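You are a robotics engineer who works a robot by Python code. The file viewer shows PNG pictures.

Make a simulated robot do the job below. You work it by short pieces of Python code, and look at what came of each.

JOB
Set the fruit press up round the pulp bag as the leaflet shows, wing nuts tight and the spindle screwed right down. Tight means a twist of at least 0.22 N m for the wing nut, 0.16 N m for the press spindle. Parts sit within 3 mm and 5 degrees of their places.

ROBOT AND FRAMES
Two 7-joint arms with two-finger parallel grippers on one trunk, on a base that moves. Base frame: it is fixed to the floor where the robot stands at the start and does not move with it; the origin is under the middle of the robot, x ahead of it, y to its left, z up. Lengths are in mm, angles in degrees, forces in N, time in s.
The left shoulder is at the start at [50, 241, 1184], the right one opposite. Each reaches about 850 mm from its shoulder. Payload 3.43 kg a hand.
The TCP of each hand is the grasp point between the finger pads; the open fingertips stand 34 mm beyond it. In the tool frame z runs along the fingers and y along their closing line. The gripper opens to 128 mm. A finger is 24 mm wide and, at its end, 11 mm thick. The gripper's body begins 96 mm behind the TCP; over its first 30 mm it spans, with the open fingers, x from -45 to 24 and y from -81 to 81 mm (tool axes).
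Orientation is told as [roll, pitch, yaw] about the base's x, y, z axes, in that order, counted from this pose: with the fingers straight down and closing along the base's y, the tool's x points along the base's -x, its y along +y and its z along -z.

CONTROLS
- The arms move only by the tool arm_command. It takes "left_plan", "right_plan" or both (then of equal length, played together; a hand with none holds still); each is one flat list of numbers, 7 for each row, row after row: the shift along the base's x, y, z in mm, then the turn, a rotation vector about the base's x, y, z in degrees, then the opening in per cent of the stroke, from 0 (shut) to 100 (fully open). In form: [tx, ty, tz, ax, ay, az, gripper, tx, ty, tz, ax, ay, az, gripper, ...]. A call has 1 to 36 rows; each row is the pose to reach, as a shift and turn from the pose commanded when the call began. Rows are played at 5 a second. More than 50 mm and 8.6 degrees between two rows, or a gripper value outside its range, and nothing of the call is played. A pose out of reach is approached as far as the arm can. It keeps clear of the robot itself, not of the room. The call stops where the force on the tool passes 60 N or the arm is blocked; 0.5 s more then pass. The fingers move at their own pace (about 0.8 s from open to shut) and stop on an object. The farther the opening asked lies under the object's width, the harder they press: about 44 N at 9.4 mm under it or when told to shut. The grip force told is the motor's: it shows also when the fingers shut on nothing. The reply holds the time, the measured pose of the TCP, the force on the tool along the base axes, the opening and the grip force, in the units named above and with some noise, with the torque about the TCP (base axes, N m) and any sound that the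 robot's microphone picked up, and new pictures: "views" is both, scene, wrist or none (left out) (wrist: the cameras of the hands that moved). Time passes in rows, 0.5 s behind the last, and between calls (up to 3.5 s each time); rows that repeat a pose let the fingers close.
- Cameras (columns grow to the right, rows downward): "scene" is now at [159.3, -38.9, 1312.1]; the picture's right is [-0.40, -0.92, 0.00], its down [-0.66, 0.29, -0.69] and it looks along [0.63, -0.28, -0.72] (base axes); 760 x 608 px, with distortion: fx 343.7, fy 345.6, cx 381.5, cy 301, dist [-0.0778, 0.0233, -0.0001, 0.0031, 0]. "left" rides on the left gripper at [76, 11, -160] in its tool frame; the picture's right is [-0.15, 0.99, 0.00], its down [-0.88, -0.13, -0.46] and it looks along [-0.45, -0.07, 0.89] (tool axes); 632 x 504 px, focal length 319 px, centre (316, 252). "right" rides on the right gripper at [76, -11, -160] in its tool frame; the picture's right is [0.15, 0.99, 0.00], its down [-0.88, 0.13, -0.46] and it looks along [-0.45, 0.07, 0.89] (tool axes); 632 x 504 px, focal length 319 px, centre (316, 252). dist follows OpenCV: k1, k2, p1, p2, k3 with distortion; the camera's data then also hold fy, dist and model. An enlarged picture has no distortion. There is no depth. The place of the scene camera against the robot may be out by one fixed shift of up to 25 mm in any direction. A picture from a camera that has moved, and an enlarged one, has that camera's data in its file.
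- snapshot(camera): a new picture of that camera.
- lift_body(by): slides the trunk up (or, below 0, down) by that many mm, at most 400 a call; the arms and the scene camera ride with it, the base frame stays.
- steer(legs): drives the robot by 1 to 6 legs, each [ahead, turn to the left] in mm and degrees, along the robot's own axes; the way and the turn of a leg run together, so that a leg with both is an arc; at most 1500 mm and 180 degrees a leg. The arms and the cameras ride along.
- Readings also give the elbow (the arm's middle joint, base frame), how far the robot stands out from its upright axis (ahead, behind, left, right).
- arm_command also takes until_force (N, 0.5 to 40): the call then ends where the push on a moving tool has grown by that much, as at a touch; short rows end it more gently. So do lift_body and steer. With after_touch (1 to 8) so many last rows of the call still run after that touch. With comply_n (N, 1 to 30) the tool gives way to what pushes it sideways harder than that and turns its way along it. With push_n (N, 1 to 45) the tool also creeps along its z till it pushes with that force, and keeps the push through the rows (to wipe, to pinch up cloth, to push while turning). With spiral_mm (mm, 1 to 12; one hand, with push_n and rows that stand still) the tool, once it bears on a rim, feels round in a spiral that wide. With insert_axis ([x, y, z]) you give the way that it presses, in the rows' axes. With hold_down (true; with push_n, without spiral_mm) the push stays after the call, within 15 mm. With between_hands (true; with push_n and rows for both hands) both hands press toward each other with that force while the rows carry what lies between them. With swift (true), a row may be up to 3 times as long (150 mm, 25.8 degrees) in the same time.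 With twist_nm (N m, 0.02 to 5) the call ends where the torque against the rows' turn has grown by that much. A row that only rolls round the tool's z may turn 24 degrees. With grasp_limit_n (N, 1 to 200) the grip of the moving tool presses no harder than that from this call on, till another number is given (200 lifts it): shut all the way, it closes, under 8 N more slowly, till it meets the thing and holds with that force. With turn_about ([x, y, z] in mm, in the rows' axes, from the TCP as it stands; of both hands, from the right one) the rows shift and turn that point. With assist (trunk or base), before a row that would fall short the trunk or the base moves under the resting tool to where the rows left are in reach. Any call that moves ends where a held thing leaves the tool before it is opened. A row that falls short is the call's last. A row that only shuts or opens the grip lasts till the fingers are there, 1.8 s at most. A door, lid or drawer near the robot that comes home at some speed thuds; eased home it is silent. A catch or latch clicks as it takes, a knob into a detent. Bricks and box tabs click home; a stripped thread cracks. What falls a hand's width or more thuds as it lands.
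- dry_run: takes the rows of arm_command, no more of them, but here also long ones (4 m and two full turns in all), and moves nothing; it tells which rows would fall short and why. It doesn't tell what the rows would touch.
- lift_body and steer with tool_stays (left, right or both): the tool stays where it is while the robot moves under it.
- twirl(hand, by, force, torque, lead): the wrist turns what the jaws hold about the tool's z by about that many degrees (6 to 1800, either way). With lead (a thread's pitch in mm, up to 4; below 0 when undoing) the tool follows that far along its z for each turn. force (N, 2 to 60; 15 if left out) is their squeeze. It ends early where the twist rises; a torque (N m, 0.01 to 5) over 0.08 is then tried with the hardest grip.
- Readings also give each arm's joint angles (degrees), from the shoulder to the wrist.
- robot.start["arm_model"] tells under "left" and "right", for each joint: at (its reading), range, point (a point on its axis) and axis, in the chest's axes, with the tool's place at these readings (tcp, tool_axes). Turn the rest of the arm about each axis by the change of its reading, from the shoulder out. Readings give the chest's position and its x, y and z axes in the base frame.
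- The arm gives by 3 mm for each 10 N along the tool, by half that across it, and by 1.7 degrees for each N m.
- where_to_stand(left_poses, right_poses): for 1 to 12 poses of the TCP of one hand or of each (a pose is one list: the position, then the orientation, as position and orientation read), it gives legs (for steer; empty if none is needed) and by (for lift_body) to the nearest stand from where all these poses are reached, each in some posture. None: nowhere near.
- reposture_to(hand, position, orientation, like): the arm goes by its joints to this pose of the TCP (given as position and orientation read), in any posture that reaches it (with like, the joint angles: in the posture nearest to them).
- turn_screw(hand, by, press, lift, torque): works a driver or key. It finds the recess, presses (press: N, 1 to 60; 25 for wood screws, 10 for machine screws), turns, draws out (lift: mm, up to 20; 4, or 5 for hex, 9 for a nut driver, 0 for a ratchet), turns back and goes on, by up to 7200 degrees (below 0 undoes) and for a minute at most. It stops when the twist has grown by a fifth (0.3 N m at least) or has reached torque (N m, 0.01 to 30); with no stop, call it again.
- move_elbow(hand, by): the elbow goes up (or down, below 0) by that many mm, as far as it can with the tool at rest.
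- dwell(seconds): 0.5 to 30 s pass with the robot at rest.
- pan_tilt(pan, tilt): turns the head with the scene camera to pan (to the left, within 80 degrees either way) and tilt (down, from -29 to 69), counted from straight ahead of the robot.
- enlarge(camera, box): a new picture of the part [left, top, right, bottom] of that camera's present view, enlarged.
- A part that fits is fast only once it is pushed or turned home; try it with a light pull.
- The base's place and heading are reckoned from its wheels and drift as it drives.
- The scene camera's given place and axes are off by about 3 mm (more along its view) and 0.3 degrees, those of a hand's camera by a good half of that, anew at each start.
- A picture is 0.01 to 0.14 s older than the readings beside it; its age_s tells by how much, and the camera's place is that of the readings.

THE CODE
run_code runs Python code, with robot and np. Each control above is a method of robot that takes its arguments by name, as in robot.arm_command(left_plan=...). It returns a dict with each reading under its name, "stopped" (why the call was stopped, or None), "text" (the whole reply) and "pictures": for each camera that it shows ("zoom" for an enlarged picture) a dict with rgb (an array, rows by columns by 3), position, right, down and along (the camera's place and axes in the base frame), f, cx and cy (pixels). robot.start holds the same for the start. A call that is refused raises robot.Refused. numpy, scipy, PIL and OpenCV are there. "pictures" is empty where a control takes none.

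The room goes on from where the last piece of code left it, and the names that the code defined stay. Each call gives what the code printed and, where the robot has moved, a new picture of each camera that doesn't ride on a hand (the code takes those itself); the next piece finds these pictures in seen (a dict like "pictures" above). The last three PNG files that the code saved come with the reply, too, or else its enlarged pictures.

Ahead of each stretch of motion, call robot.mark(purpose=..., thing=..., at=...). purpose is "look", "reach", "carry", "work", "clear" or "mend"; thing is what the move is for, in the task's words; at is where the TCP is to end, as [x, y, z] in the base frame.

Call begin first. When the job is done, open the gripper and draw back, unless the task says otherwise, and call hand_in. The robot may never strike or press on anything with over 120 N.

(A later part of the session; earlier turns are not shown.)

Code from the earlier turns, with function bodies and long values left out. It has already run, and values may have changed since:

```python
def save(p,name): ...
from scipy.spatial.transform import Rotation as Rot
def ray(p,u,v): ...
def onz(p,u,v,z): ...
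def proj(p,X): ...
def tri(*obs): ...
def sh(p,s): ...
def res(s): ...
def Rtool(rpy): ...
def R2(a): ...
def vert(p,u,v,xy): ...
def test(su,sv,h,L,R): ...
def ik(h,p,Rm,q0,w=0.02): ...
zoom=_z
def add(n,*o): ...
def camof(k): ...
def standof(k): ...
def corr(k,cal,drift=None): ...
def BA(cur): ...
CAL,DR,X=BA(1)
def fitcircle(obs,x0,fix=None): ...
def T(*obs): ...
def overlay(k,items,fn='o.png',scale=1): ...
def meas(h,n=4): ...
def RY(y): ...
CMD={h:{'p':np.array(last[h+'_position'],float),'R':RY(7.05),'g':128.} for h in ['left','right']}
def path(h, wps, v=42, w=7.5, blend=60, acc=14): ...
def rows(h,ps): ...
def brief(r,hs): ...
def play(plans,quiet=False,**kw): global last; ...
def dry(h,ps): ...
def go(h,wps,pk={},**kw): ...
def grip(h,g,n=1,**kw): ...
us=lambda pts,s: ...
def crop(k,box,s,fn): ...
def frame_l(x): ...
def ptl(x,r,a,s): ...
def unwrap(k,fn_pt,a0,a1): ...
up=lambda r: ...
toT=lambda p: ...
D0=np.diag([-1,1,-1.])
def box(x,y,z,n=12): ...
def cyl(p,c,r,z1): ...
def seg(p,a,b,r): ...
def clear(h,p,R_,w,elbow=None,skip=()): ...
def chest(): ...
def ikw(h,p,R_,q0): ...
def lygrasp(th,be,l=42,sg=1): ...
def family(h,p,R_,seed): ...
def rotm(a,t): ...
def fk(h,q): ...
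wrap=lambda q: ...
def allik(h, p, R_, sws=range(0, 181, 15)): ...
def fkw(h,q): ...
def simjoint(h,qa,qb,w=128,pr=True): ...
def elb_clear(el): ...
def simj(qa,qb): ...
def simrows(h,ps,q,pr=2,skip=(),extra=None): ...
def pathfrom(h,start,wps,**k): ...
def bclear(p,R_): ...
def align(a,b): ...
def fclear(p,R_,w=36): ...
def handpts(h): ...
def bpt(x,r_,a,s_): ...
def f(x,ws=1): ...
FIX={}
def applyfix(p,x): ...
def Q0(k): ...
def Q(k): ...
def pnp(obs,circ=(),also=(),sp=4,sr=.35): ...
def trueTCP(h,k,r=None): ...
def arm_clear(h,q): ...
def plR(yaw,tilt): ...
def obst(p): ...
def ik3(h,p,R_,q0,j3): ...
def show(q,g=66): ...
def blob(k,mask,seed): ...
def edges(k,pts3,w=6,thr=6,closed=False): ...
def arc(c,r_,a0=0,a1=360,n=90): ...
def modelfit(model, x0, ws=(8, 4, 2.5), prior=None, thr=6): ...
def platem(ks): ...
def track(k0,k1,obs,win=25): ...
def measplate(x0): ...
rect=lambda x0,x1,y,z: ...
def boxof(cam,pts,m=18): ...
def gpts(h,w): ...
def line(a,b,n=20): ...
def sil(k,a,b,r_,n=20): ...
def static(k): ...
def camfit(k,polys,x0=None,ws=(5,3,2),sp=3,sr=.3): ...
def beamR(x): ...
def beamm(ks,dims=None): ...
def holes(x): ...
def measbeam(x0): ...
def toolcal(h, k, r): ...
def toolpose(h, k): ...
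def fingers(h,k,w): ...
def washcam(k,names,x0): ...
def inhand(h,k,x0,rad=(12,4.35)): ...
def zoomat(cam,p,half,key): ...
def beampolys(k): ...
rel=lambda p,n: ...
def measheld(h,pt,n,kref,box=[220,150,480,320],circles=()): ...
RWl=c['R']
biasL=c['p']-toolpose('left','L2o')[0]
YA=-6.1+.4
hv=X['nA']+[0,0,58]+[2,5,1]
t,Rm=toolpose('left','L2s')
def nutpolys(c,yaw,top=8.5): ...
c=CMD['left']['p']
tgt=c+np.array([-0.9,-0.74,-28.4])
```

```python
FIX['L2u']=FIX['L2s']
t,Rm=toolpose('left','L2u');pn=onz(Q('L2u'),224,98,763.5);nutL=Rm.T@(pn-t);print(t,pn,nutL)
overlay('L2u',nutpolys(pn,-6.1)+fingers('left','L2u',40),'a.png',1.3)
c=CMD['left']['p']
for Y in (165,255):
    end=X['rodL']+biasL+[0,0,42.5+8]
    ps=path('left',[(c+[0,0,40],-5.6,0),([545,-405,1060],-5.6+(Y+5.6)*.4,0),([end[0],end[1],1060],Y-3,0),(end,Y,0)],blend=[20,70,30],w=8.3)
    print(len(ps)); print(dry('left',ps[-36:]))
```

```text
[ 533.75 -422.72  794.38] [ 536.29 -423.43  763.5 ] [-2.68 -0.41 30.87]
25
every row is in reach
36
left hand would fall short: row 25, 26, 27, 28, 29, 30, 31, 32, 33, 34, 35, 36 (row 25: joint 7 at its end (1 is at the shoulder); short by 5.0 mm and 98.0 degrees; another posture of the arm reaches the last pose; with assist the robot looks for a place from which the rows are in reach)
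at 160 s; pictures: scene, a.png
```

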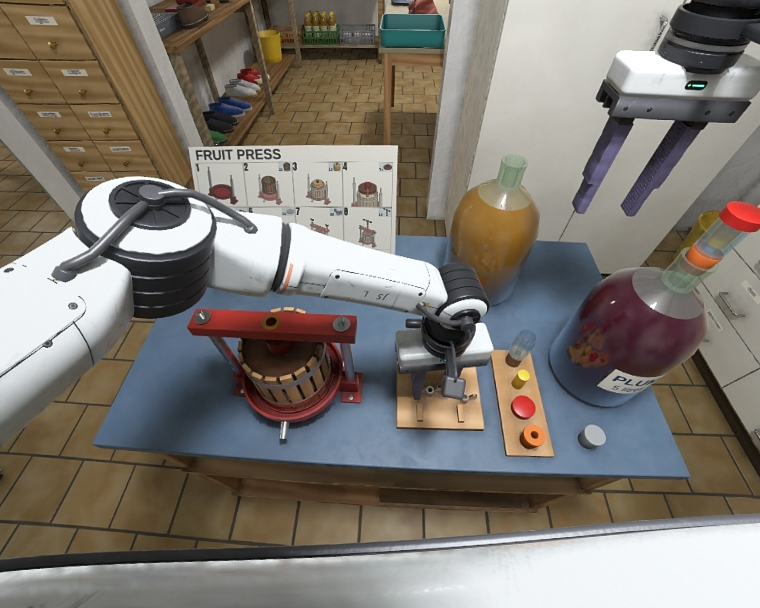

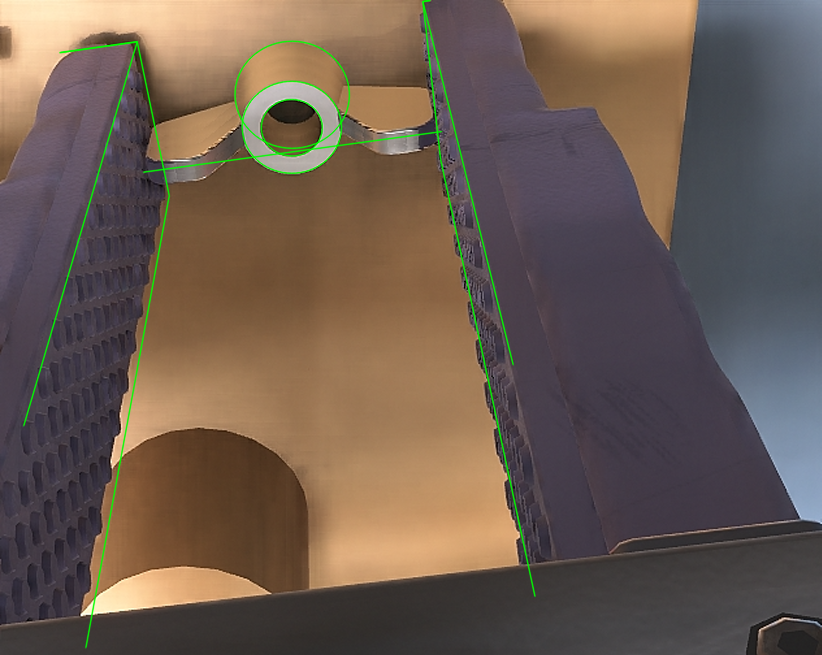

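```python
nutL=np.array([-2.45,-0.38,30.3])
def rows(h,ps):
    c=CMD[h];out=[];prev=np.zeros(3)
    for p,R_,g in ps:
        rv=np.degrees((R_*c['R'].inv()).as_rotvec());a=np.linalg.norm(rv)
        if a>1e-6:
            alt=rv*(a-360)/a
            if np.linalg.norm(alt-prev)<np.linalg.norm(rv-prev): rv=alt
        prev=rv;out+=[float(x) for x in np.r_[p-c['p'],rv,np.clip(g/1.28,0,100)]]
    return out
Y=255
off=(RY(Y).as_matrix()@D0)@nutL;print(off)
end=X['rodL']+biasL+[0,0,12.5+9]-off
c=CMD['left']['p']
wps=[(c+[0,0,45],-5.6,0),([542,-400,950],40,0),([560,-340,1062],110,0),([end[0],end[1],1062],Y-8,0),(end,Y,0)]
ps=path('left',wps,blend=[20,60,60,30],w=8.3)
print(len(ps),dry('left',ps),end)
for p,R_,g in ps[::2]: print(p.round(0),R_.as_euler('xyz',degrees=True)[2].round(0))
```

```text
[ -1.    -2.27 -30.3 ]
36 every row is in reach [ 631.76  -87.66 1014.14]
[ 537. -417.  804.] -6.0
[ 538. -415.  851.] -1.0
[ 539. -409.  890.] 15.0
[ 542. -401.  929.] 32.0
[ 545. -390.  962.] 48.0
[ 548. -379.  988.] 64.0
[ 552. -365. 1014.] 80.0
[ 557. -349. 1036.] 96.0
[ 563. -329. 1051.] 113.0
[ 570. -304. 1060.] 129.0
[ 578. -276. 1062.] 145.0
[ 587. -246. 1062.] 161.0
[ 595. -216. 1062.] 177.0
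[ 604. -186. 1062.] -166.0
[ 612. -156. 1062.] -150.0
[ 621. -127. 1062.] -134.0
[ 628. -100. 1059.] -118.0
[ 632.  -88. 1024.] -107.0
at 160 s; pictures: scene
```

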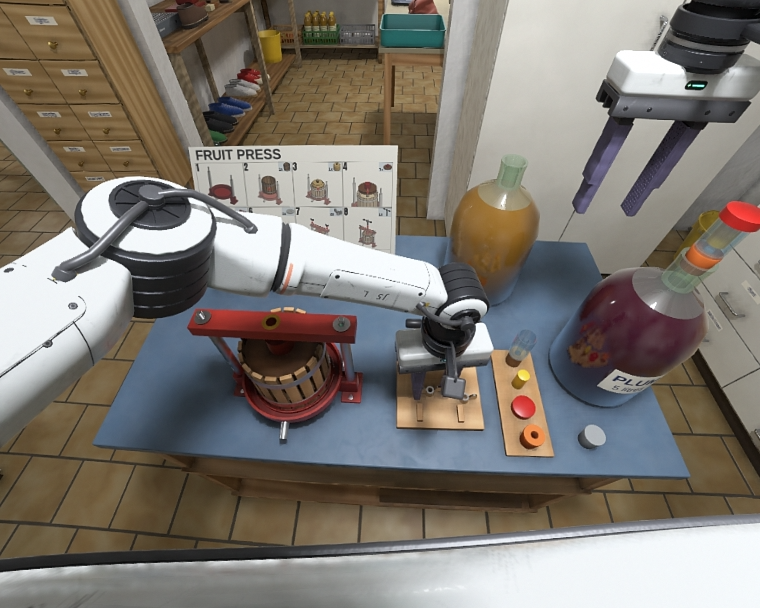

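```python
robot.mark(purpose='carry',thing='wing nut',at=[float(x) for x in end])
play({'left':ps})
zoom('left',[170,90,470,330],'L2v')
FIX['L2v']=FIX['L2q'].copy()
overlay('L2v',beampolys('L2v')+[[*X['rodL'],3]],'a.png',1.3)
```

```text
left p [633.2, -89.0, 1011.0] o [-0.1, 0.0, -104.9] F [-0.6, 0.3, 0.2] M [0.01, -0.02, 0.0] w 39.1 gf 12.7 
   q [122.2, 45.1, -126.7, 109.5, -72.3, 71.5, 137.9] elb [487.7, 161.2, 1335.2]
   t: 167.8 | left joints allow a turn about the tool's z of: [310.0, -40.0] | robot x, y, heading: [170.0, -245.6, -8.4] | chest position: [170.5, -248.5, 1223.8] | stopped: None
at 168 s; pictures: scene, L2v.png, a.png
```

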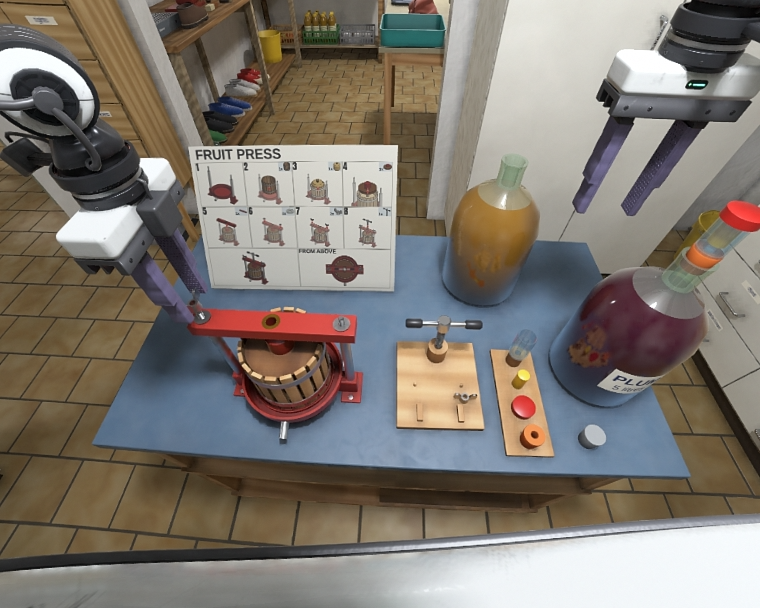

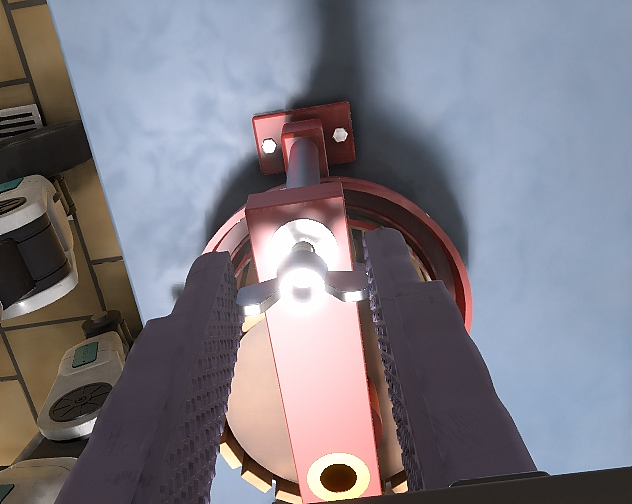

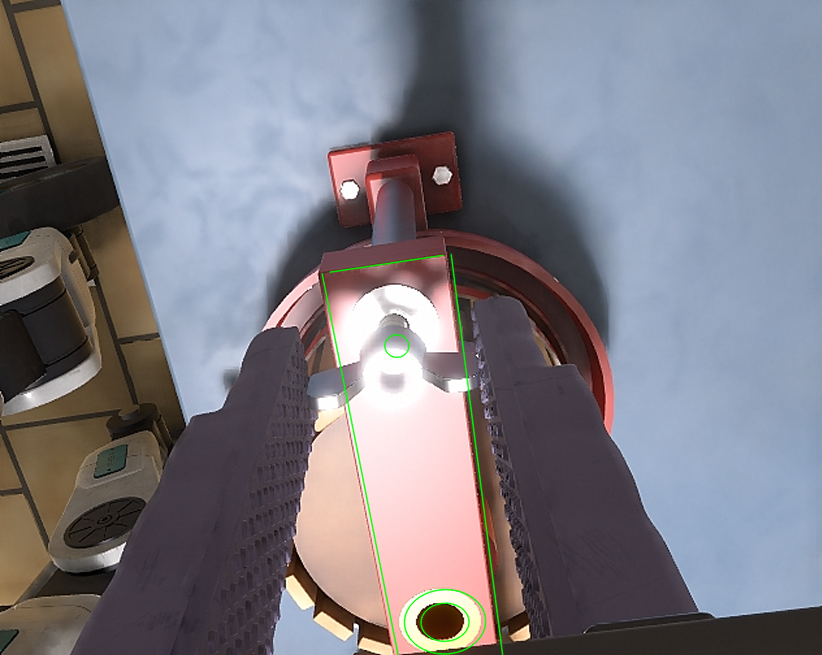

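```python
for i in range(2):
    zoom('left',[170,110,470,350],'L2v')
    camfit('L2v',beampolys('L2v'),FIX['L2q'],ws=(12,6,3,2),sp=4,sr=.1)
    t,Rm=toolpose('left','L2v');pn=t+Rm@nutL;print(t,rel(pn,'rodL'),Rot.from_matrix(Rm@D0).as_euler('xyz',degrees=True))
overlay('L2v',beampolys('L2v')+[[*X['rodL'],3],[X['rodL'][0],X['rodL'][1],949,4]],'a.png',1.3)
zoomat('scene',X['bush']+[0,0,10],90,'S2n');camfit('S2n',beampolys('S2n'),FIX['S2m'],ws=(8,4,2.5),sp=1,sr=.05)
zoomat('scene',X['rodL']+[0,0,8],26,'S2o');FIX['S2o']=FIX['S2n']
overlay('S2o',nutpolys(pn,255)+[[*X['rodL'],3]],'b.png',1.3)
```

```text
cam L2v [ 4.78 -0.62  0.97  0.19  0.05 -0.11] 199 214
[ 633.73  -94.09 1012.69] [ 0.69 -0.55 18.9 ] [  -0.2     0.   -105.48]
cam L2v [ 4.79 -0.63  0.97  0.19  0.05 -0.11] 201 214
[ 633.74  -94.09 1012.7 ] [ 0.7  -0.55 18.9 ] [  -0.19    0.   -105.48]
cam S2n [ 5.28 -4.39 -0.68 -0.12  0.03 -0.14] 450 462
at 168 s; pictures: S2n.png, S2o.png, b.png
```

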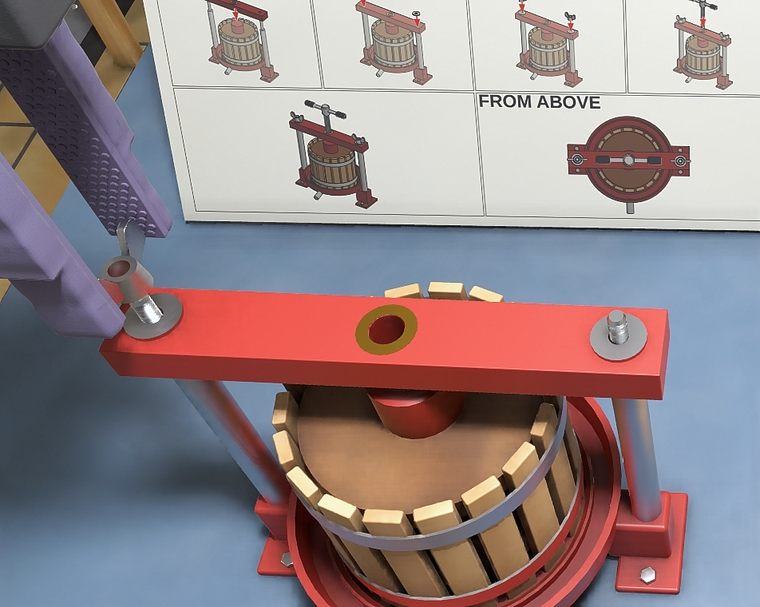

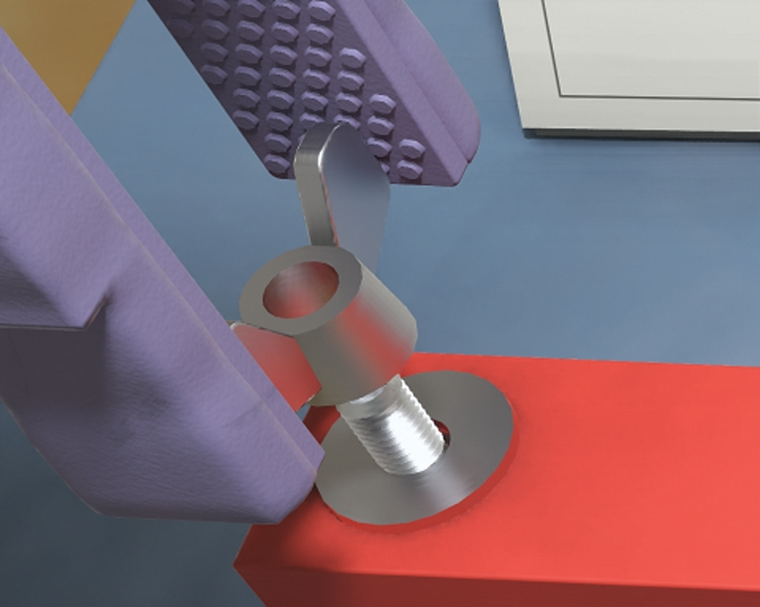

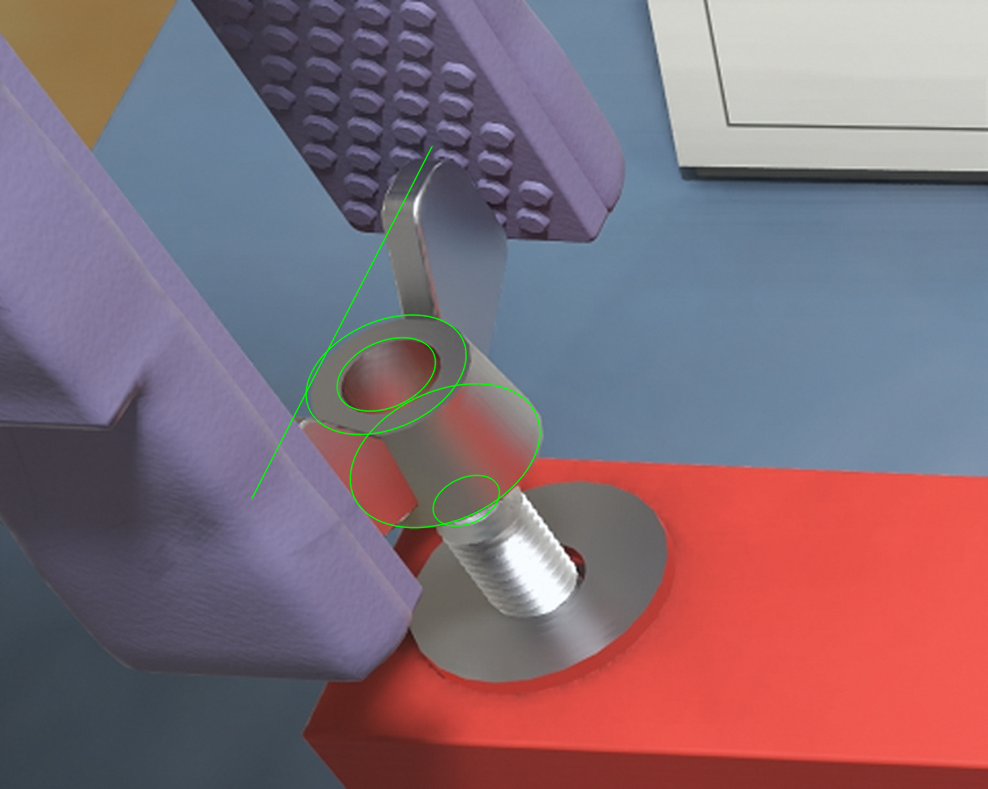

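```python
def rd(h,n=6):
    rs=[robot.snapshot(camera=h) for i in range(n)]
    return np.mean([r[h+'_position'] for r in rs],0),np.std([r[h+'_position'] for r in rs],0)
try: print(rd('left'),CMD['left']['p'])
except Exception as e: print(e, robot.snapshot(camera='left').keys())
def mnut(h,pt,rod,kref,fn='b.png',yaw=0,box=[170,110,470,350]):
    k=h[0].upper()+'2w';zoom(h,box,k,'w');camfit(k,beampolys(k),FIX[kref],ws=(12,6,3,2),sp=4,sr=.1)
    t,Rm=toolpose(h,k);pn=t+Rm@pt;print('tcp',t,'rel',rel(pn,rod),'d',pn-X[rod],'rpy',Rot.from_matrix(Rm@D0).as_euler('xyz',degrees=True))
    zoomat('scene',X['bush']+[0,0,10],90,'S2n');camfit('S2n',beampolys('S2n'),FIX['S2m'],ws=(8,4,2.5),sp=1,sr=.05)
    zoomat('scene',X[rod]+[0,0,5],26,'S2o');FIX['S2o']=FIX['S2n']
    overlay('S2o',nutpolys(pn,yaw)[:3],fn,1.3);return pn
c=CMD['left']['p'];tgt=c+np.array([-0.3,0.3,-3.5])
robot.mark(purpose='carry',thing='wing nut',at=[float(x) for x in tgt-[0,0,6]])
play({'left':[((c+tgt)/2,RY(255),0),(tgt,RY(255),0)]})
pn=mnut('left',nutL,'rodL','L2v')
```

```text
'left_position' dict_keys(['stopped', 'text', 'taken', 'pictures'])
left p [632.9, -87.7, 1009.6] o [0.0, 0.0, -105.0] F [0.6, 0.0, 0.5] M [0.0, -0.03, 0.0] w 39.1 gf 12.7 
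   q [122.0, 45.2, -126.8, 109.6, -72.6, 71.3, 137.9] elb [487.0, 157.1, 1335.7]
   t: 168.4 | left joints allow a turn about the tool's z of: [310.0, -40.0] | robot x, y, heading: [170.0, -245.6, -8.4] | chest position: [170.6, -248.5, 1223.8] | stopped: None
cam L2w [ 2.61 -1.64  2.49  0.2   0.06 -0.12] 204 208
tcp [ 633.75  -93.7  1011.5 ] rel [ 0.65 -0.08 17.7 ] d [ 0.6  -0.25 17.7 ] rpy [  -0.11    0.15 -105.45]
cam S2n [ 5.38 -4.34 -0.79 -0.12  0.03 -0.14] 442 457
at 168 s; pictures: scene, S2n.png, S2o.png, b.png
```

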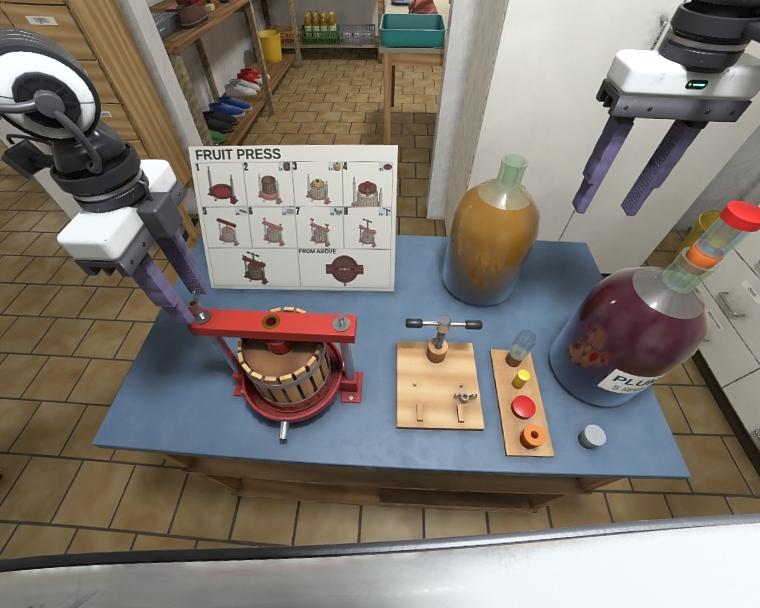

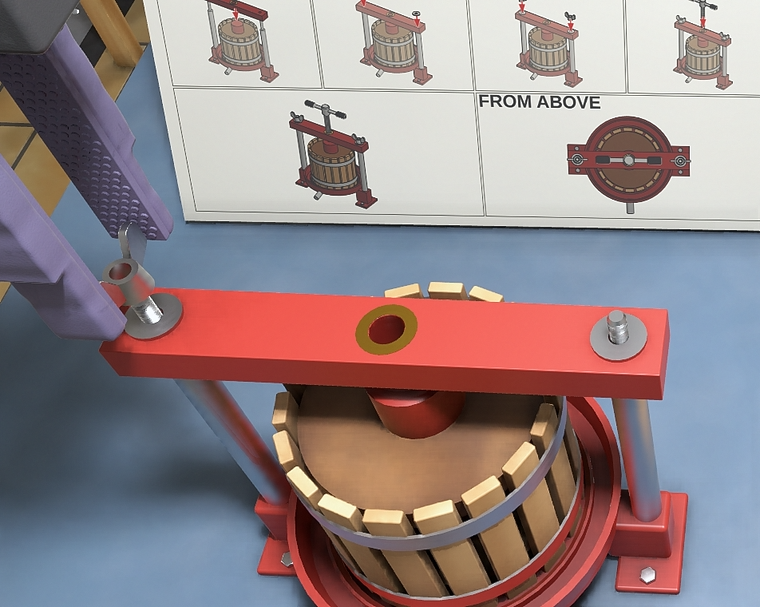

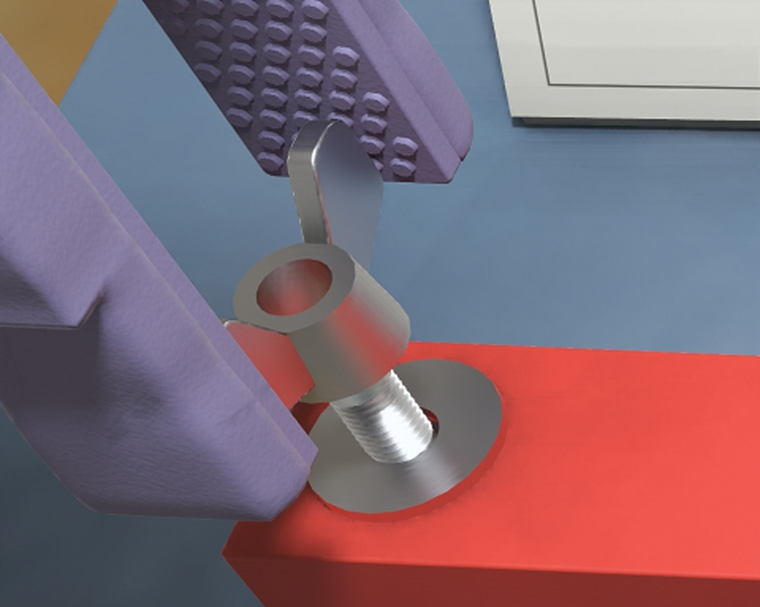

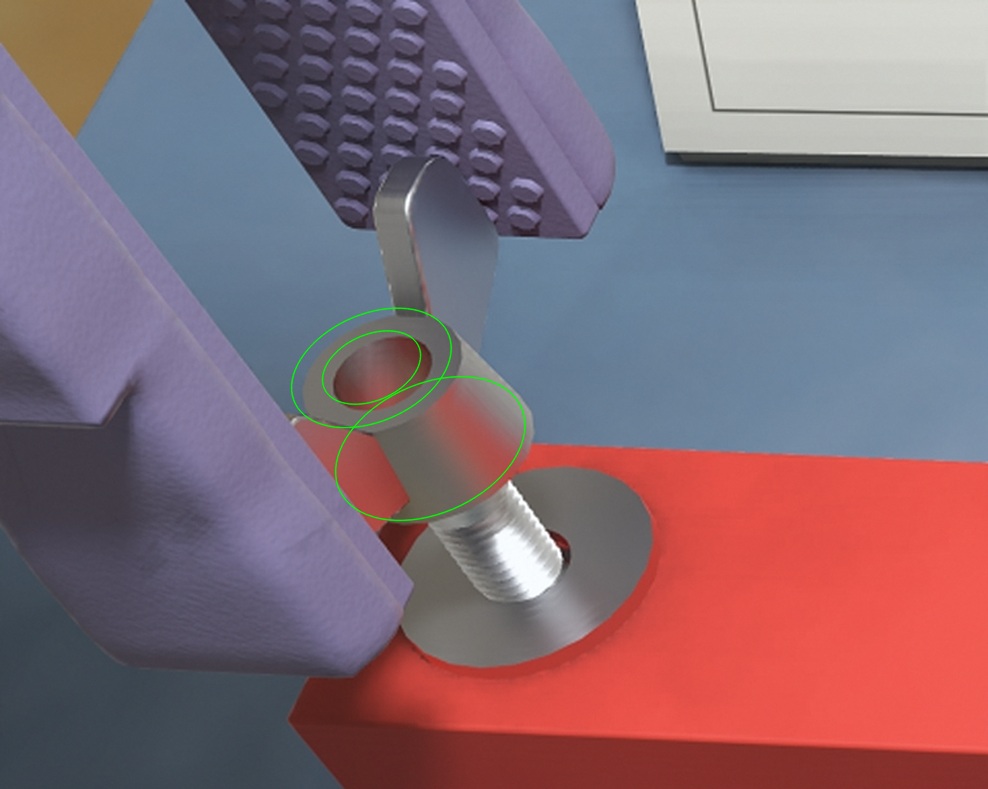

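```python
c=CMD['left']['p'].copy();c0=c+[-0.5,0.3,0]
r=play({'left':[(c0+[0,0,-z],RY(255),0) for z in [1.5,3,4,5,5.8,6.6,7.4,8.2,9,9.8,10.6,11.4,12.2]]},until_force=3)
print(r['text'])
pn=mnut('left',nutL,'rodL','L2v')
```

```text
left p [630.9, -87.3, 999.1] o [0.0, 0.0, -105.0] F [-0.1, 0.6, -0.6] M [0.05, -0.03, 0.01] w 39.1 gf 11.9 
   q [121.0, 45.0, -127.4, 110.0, -73.8, 70.0, 138.6] elb [486.8, 154.6, 1335.4]
   t: 171.4 | left joints allow a turn about the tool's z of: [310.0, -40.0] | robot x, y, heading: [170.0, -245.6, -8.4] | chest position: [170.6, -248.4, 1223.8] | stopped in row 12 (left hand): the force on the tool changed by as much as was asked; the commanded pose now lies on the row's line, as far along as the tool got | stopped: stopped in row 12 (left hand): the force on the tool changed by as much as was asked; the commanded pose now lies on the row's line, as far along as the tool got
t: 171.4
left_position: [630.9, -87.3, 999.1]
left_orientation: [0.0, 0.0, -105.0]
left_contact_force: [-0.1, 0.6, -0.6]
left_wrist_torque: [0.05, -0.03, 0.01]
left_gripper_width: 39.1
left_grasp_force: 11.9
left_joint angles: [121.0, 45.0, -127.4, 110.0, -73.8, 70.0, 138.6]
left_elbow: [486.8, 154.6, 1335.4]
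right_position: [620.0, -652.0, 1091.1]
right_orientation: [0.1, -0.3, -14.9]
right_contact_force: [-0.1, 0.4, -0.7]
right_wrist_torque: [-0.01, -0.03, -0.02]
right_gripper_width: 56.4
right_grasp_force: 0.0
right_joint angles: [116.1, 51.8, -109.7, 85.9, 105.6, -92.2, 38.1]
right_elbow: [332.6, -752.6, 1310.1]
left joints allow a turn about the tool's z of: [310.0, -40.0]
trunk travel left (down, up): [-396.0, 5.0]
robot x, y, heading: [170.0, -245.6, -8.4]
stands out: [551.0, 280.0, 522.0, 541.0]
chest position: [170.6, -248.4, 1223.8]
chest axes: [[0.9888, -0.1495, -0.0001], [0.1495, 0.9888, -0.0002], [0.0001, 0.0001, 1.0]]
head pan, tilt: [-3.1, 52.1]
stopped in row 12 (left hand): the force on the tool changed by as much as was asked; the commanded pose now lies on the row's line, as far along as the tool got
cam L2w [ 4.8  -1.04  1.16  0.21  0.05 -0.12] 172 180
tcp [ 632.69  -93.76 1000.37] rel [-0.4  -0.43  6.57] d [-0.5  -0.32  6.57] rpy [  -0.19    0.11 -105.53]
cam S2n [ 5.37 -4.29 -0.86 -0.12  0.03 -0.14] 439 452
at 171 s; pictures: scene, S2n.png, S2o.png, b.png
```

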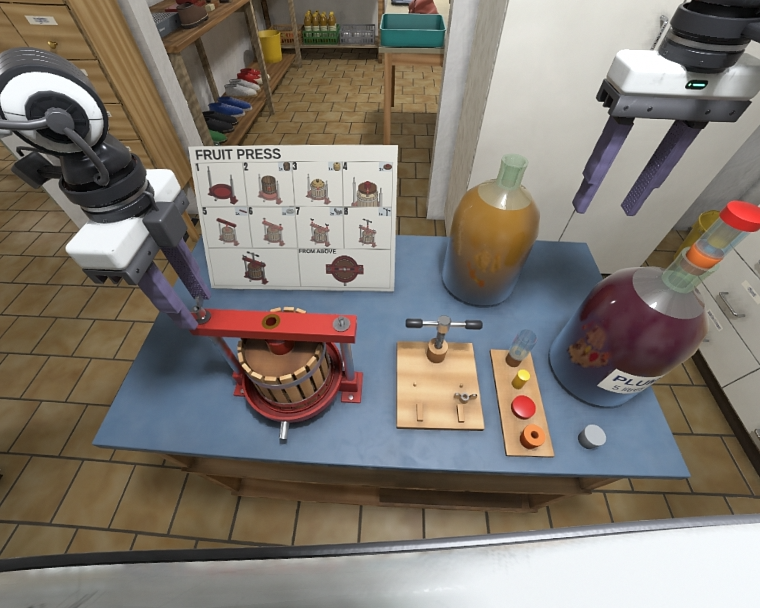

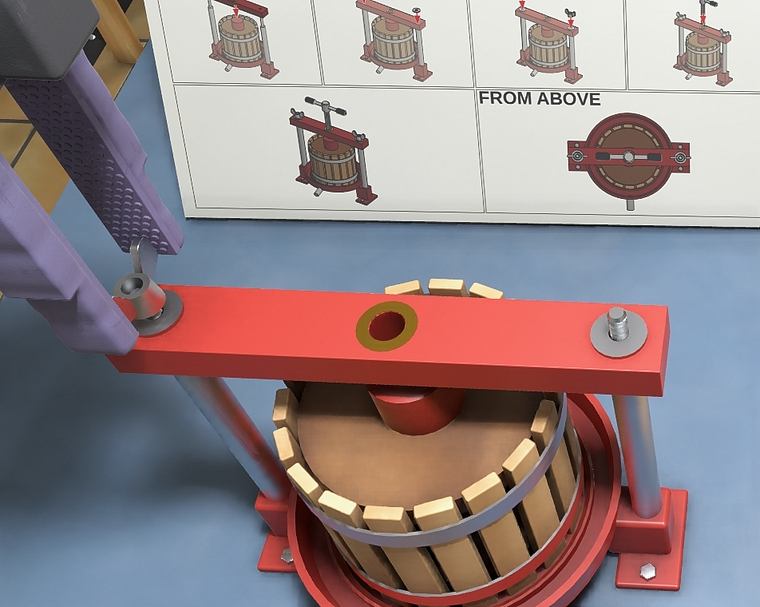

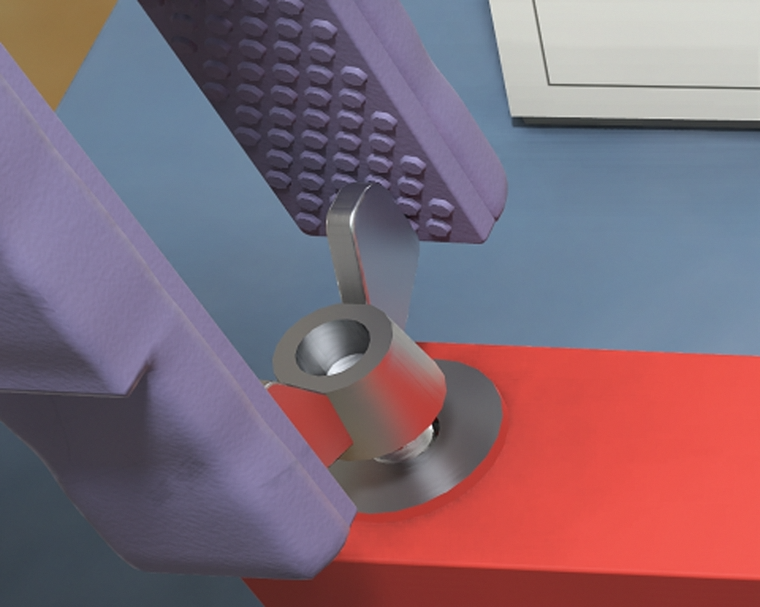

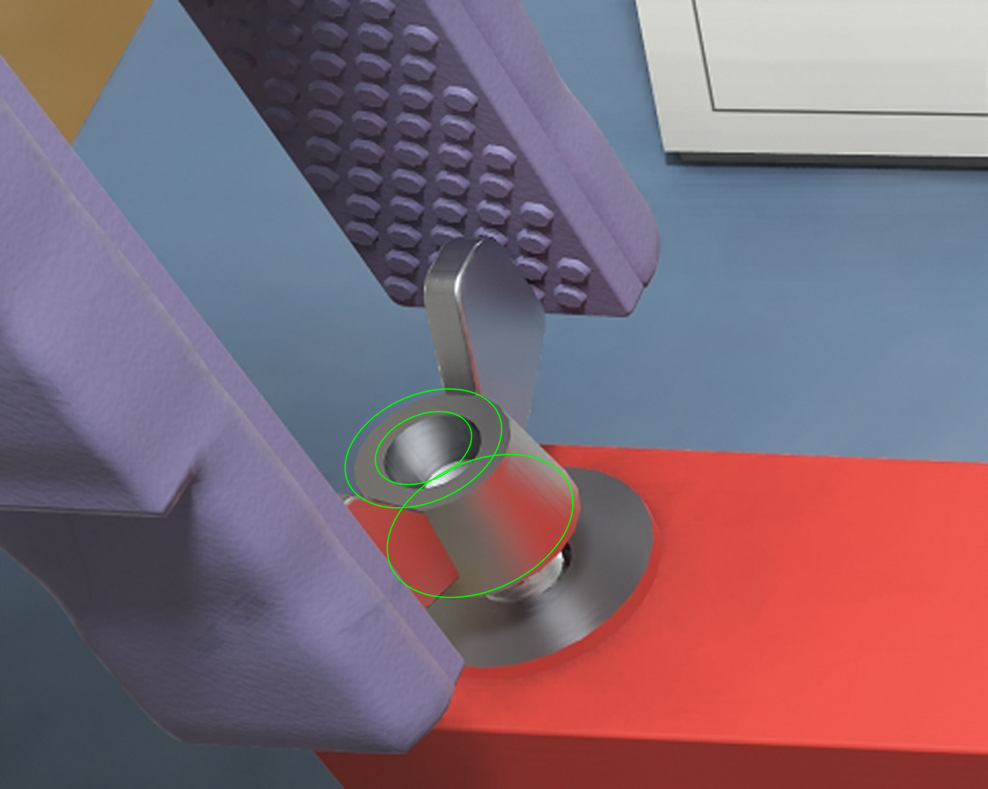

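```python
CMD['left']={'p':c0+[0,0,-11.2],'R':RY(255),'g':0}
Rt=lambda y:RY(y).as_matrix()@D0
AX={'left':(CMD['left']['p']+Rt(255)@nutL)[:2]+[0.2,0.1]};YAW={'left':255.}
print(AX)
def ease(y0,y1,step,acc=12):
    tot=abs(y1-y0);N=1
    while True:
        k=np.arange(N);st=np.minimum(step,acc*np.minimum(k+1,N-k))
        if st.sum()>=tot: break
        N+=1
    return y0+(y1-y0)*np.cumsum(st)/st.sum()
def turn(h,y1,pt=np.zeros(3),dz=0,step=23,g=0,quiet=False,**kw):
    y0=YAW[h];z0=CMD[h]['p'][2]
    pos=lambda y:np.r_[AX[h]-(Rt(y)@pt)[:2],z0+dz*(y-y0)/(y1-y0)]
    ps=[(pos(y),RY(float(y)),g) for y in ease(y0,y1,step)]
    r=play({h:ps},quiet=quiet,**kw);y=y1
    if r['stopped']:
        yr=r[h+'_orientation'][2];mid=(y0+y1)/2;y=yr+360*round((mid-yr)/360)
    p=pos(y)
    if 'push_n' in kw: p[2]=r[h+'_position'][2]-0.3*r[h+'_contact_force'][2]
    CMD[h]={'p':p,'R':RY(float(y)),'g':g};YAW[h]=float(y);return r
robot.mark(purpose='work',thing='wing nut',at=[float(AX['left'][0]),float(AX['left'][1]),991.])
try:
    r=turn('left',-45,nutL,step=16,push_n=3,twist_nm=0.15)
    print(r['text'][-400:])
    pn=mnut('left',nutL,'rodL','L2q')
except robot.Refused as e: print('refused',e)
```

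```text
{'left': array([630.16, -89.23])}
left p [629.5, -87.3, 994.2] o [0.0, 0.1, -45.0] F [1.9, 3.5, 2.4] M [0.09, -0.1, 0.03] w 39.1 gf 12.9 
   q [101.0, 51.1, -102.4, 110.4, -84.9, 84.1, -158.2] elb [492.0, 176.6, 1259.1]
   t: 175.8 | left joints allow a turn about the tool's z of: [10.0, -330.0] | robot x, y, heading: [170.0, -245.5, -8.4] | chest position: [170.6, -248.4, 1223.8] | stopped: None
-92.2, 38.1]
right_elbow: [332.6, -752.6, 1310.1]
left joints allow a turn about the tool's z of: [10.0, -330.0]
trunk travel left (down, up): [-396.0, 5.0]
robot x, y, heading: [170.0, -245.5, -8.4]
stands out: [551.0, 280.0, 536.0, 541.0]
chest position: [170.6, -248.4, 1223.8]
chest axes: [[0.9888, -0.1494, -0.0001], [0.1494, 0.9888, -0.0002], [0.0001, 0.0002, 1.0]]
head pan, tilt: [-3.1, 52.1]
cam L2w [ 3.77 -1.45 -0.84  0.13  0.04 -0.06] 202 239
tcp [631.2  -94.56 995.09] rel [ 0.74 -0.67  1.29] d [ 0.54 -0.84  1.29] rpy [  0.13   0.18 -45.46]
cam S2n [ 5.27 -4.39 -0.56 -0.12  0.03 -0.14] 451 466
at 176 s; pictures: scene, S2n.png, S2o.png, b.png
```

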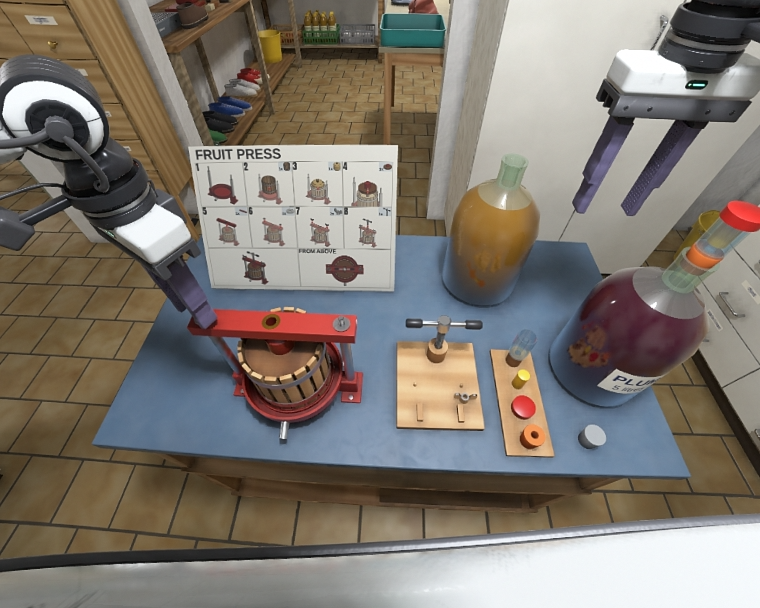

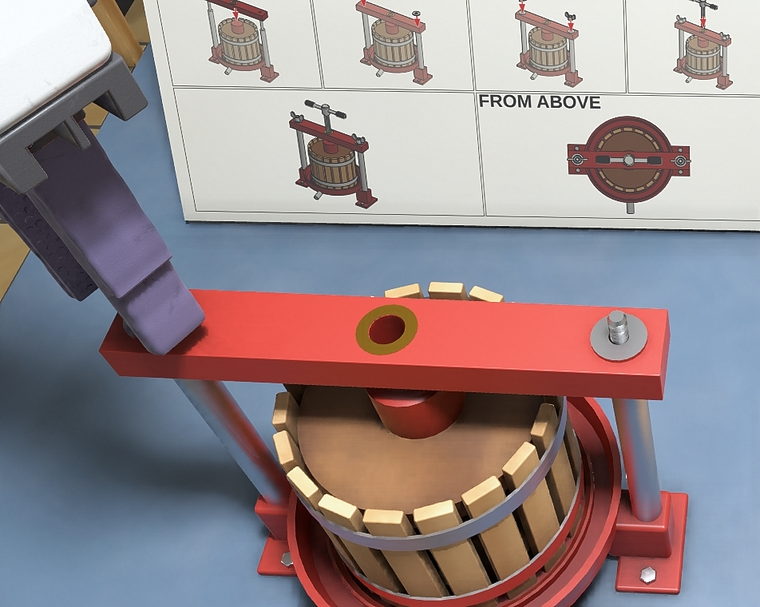

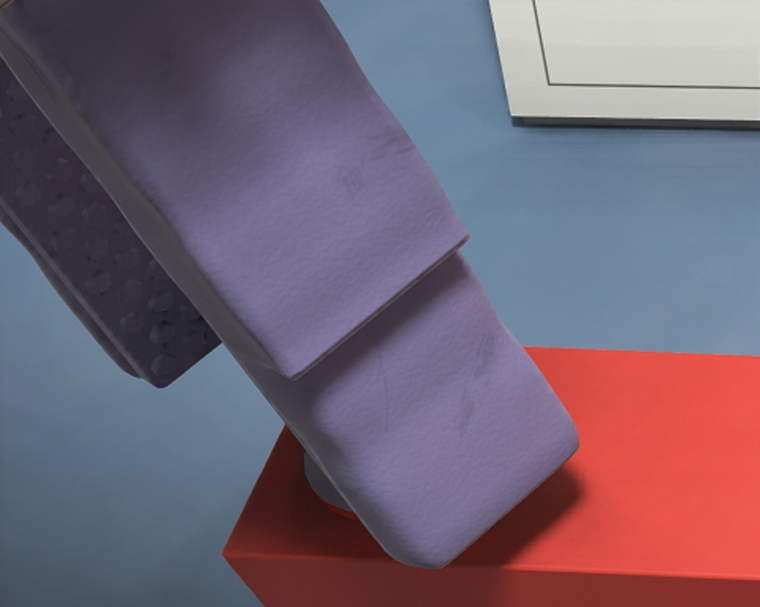

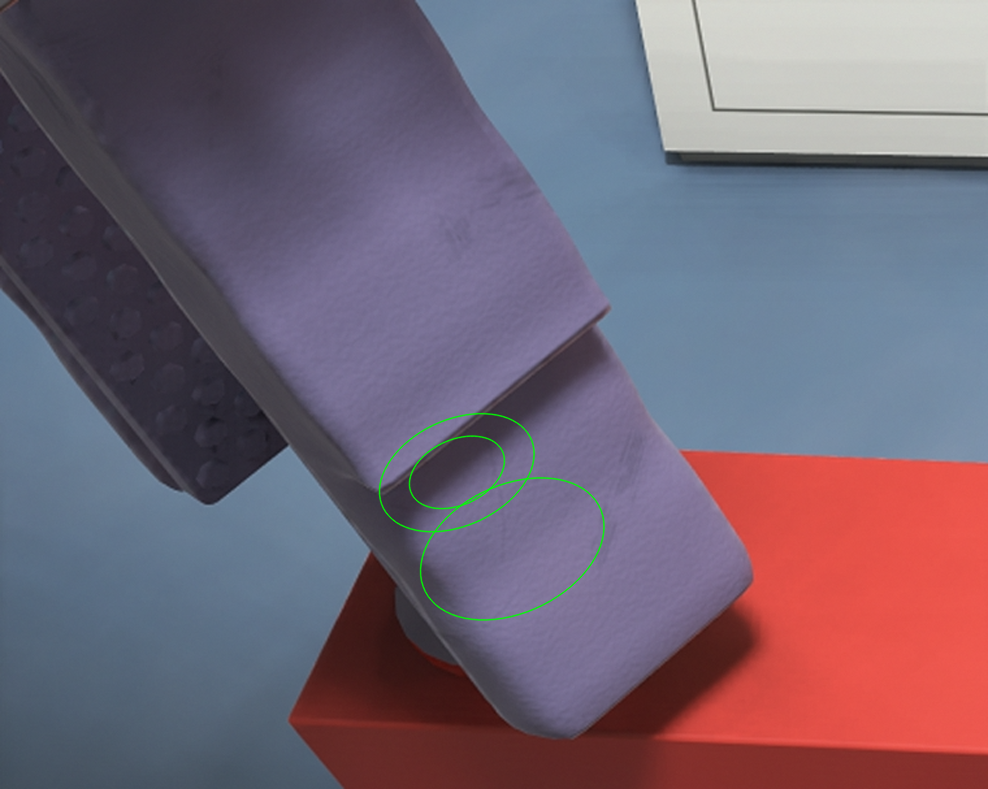

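```python
zoom('left',[250,200,430,344],'L2x');FIX['L2x']=FIX['L2w']
zoom('left',[265,185,365,265],'L2y');FIX['L2y']=FIX['L2w']
overlay('L2y',nutpolys(pn,-45.4)+[[*X['rodL'],3]],'a.png',1.3)
```

```text
at 176 s; pictures: L2x.png, L2y.png, a.png
```

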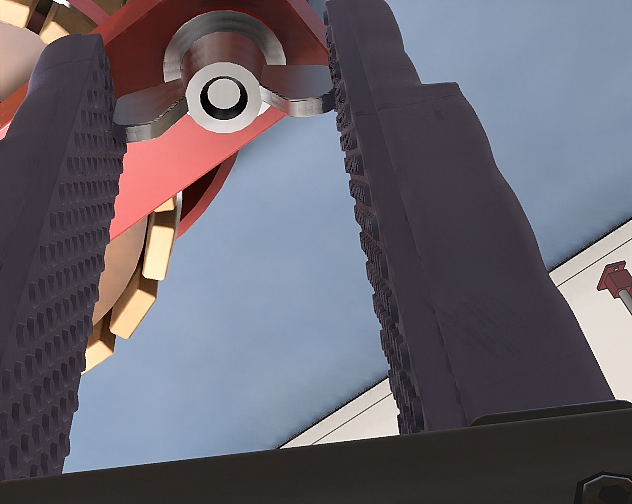

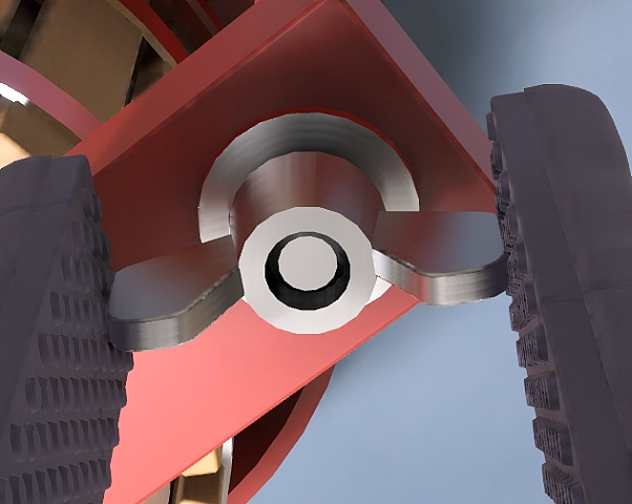

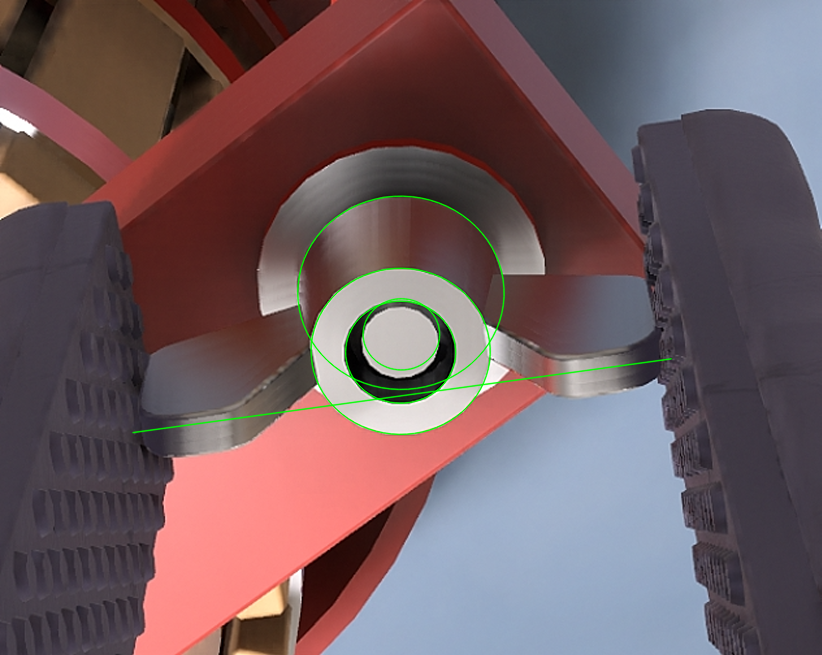

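```python
AX['left']=AX['left']+[0.15,0.25]
def regrip(h,y1,op=52,dz=0,lim=14,quiet=True):
    y0=YAW[h];p0=CMD[h]['p'].copy();p1=np.r_[AX[h],p0[2]+dz];ys=ease(y0,y1,23.5,acc=16)
    ps=[(p0,RY(float(y0)),op)]+[(p0+(p1-p0)*min(1,(i+1)/4),RY(float(y)),op) for i,y in enumerate(ys)]+[(p1,RY(float(y1)),0)]
    r=play({h:ps},quiet=quiet,grasp_limit_n=lim);YAW[h]=float(y1)
    if r['stopped']: raise RuntimeError(r['stopped'])
    return r
r=regrip('left',135,dz=0.7,quiet=False)
if abs(r['left_gripper_width']-39.1)<1.2:
    r=turn('left',-45,step=20,push_n=3,twist_nm=0.12)
    zoom('left',[265,185,365,265],'L2y')
```

```text
left p [630.8, -89.7, 994.3] o [-0.1, 0.2, 135.3] F [0.8, 2.5, 1.0] M [-0.02, 0.02, -0.02] w 39.1 gf 12.1 
   q [104.6, 50.3, -107.3, 110.2, -83.4, 81.3, 21.9] elb [496.6, 175.4, 1270.9]
   t: 180.7 | left joints allow a turn about the tool's z of: [190.0, -150.0] | robot x, y, heading: [170.0, -245.5, -8.4] | chest position: [170.5, -248.4, 1223.8] | stopped: None
left p [631.7, -89.4, 993.8] o [0.1, -0.3, -45.1] F [1.8, 0.2, 4.2] M [0.05, -0.12, 0.04] w 39.1 gf 12.2 
   q [96.4, 51.3, -97.1, 110.0, -87.1, 86.5, -158.1] elb [496.0, 178.3, 1246.2]
   t: 183.2 | left joints allow a turn about the tool's z of: [10.0, -330.0] | robot x, y, heading: [170.0, -245.6, -8.4] | chest position: [170.4, -248.6, 1223.9] | stopped: None
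at 183 s; pictures: scene, L2y.png
```

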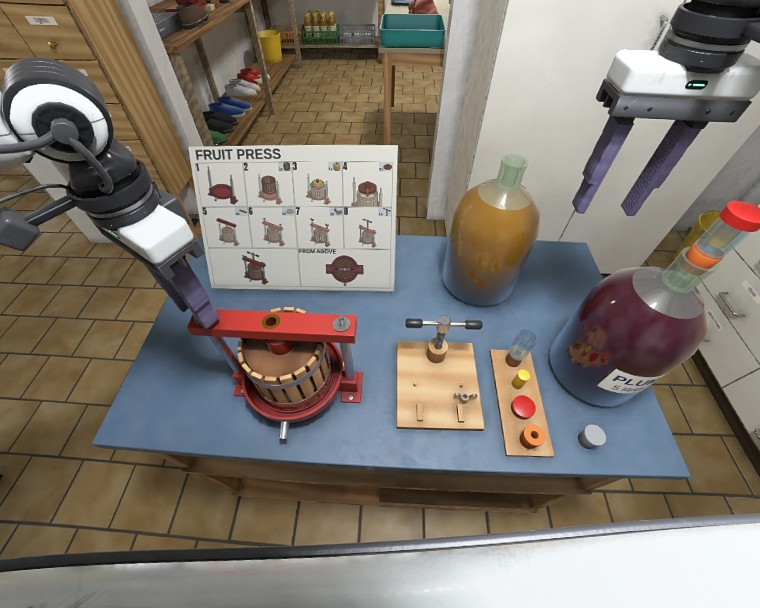

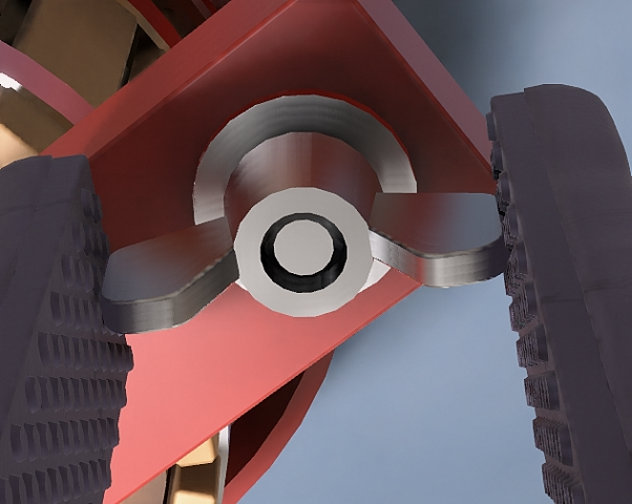

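```python
for i in range(4):
    r=regrip('left',135,dz=0.7)
    if abs(r['left_gripper_width']-39.1)>1.2: brief(r,['left']);break
    r=turn('left',-45,step=20,push_n=3,twist_nm=0.12)
    if r['stopped']: break
zoom('left',[265,185,365,265],'L2y');print(i,YAW)
```

```text
left p [631.4, -89.9, 990.9] o [-0.1, -0.2, -45.1] F [2.8, 0.5, 1.3] M [0.01, -0.04, 0.07] w 39.1 gf 12.1 
   q [91.9, 51.7, -91.9, 110.1, -89.0, 89.0, -158.2] elb [493.0, 180.9, 1231.8]
   t: 190.0 | left joints allow a turn about the tool's z of: [10.0, -330.0] | robot x, y, heading: [170.0, -245.6, -8.4] | chest position: [170.6, -248.6, 1224.1] | stopped: None
left p [631.5, -89.3, 989.3] o [0.1, 0.2, -44.9] F [0.7, 0.3, 2.7] M [0.02, 0.01, 0.02] w 39.1 gf 11.9 
   q [89.2, 51.4, -87.8, 109.8, -89.8, 91.8, -158.0] elb [496.6, 176.4, 1219.4]
   t: 196.9 | left joints allow a turn about the tool's z of: [10.0, -330.0] | robot x, y, heading: [170.0, -245.6, -8.4] | chest position: [170.3, -249.7, 1220.1] | stopped: None
left p [631.0, -89.3, 989.5] o [0.3, 0.2, -45.2] F [1.0, 0.4, 4.1] M [-0.02, 0.04, 0.03] w 39.1 gf 12.6 
   q [85.8, 51.2, -83.8, 110.1, -91.7, 93.8, -158.0] elb [496.5, 176.6, 1204.8]
   t: 203.6 | left joints allow a turn about the tool's z of: [10.0, -330.0] | robot x, y, heading: [170.0, -245.6, -8.4] | chest position: [170.2, -249.7, 1219.9] | stopped: None
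left p [630.3, -89.3, 988.0] o [-0.2, 0.0, -45.1] F [0.0, 0.5, 2.7] M [0.01, 0.02, 0.03] w 39.1 gf 12.5 
   q [82.5, 51.1, -80.7, 109.7, -93.0, 94.9, -158.4] elb [495.7, 174.4, 1199.4]
   t: 210.2 | left joints allow a turn about the tool's z of: [10.0, -330.0] | robot x, y, heading: [170.0, -245.6, -8.4] | chest position: [170.1, -248.3, 1224.3] | stopped: None
3 {'left': -45.0}
at 210 s; pictures: scene, L2y.png
```

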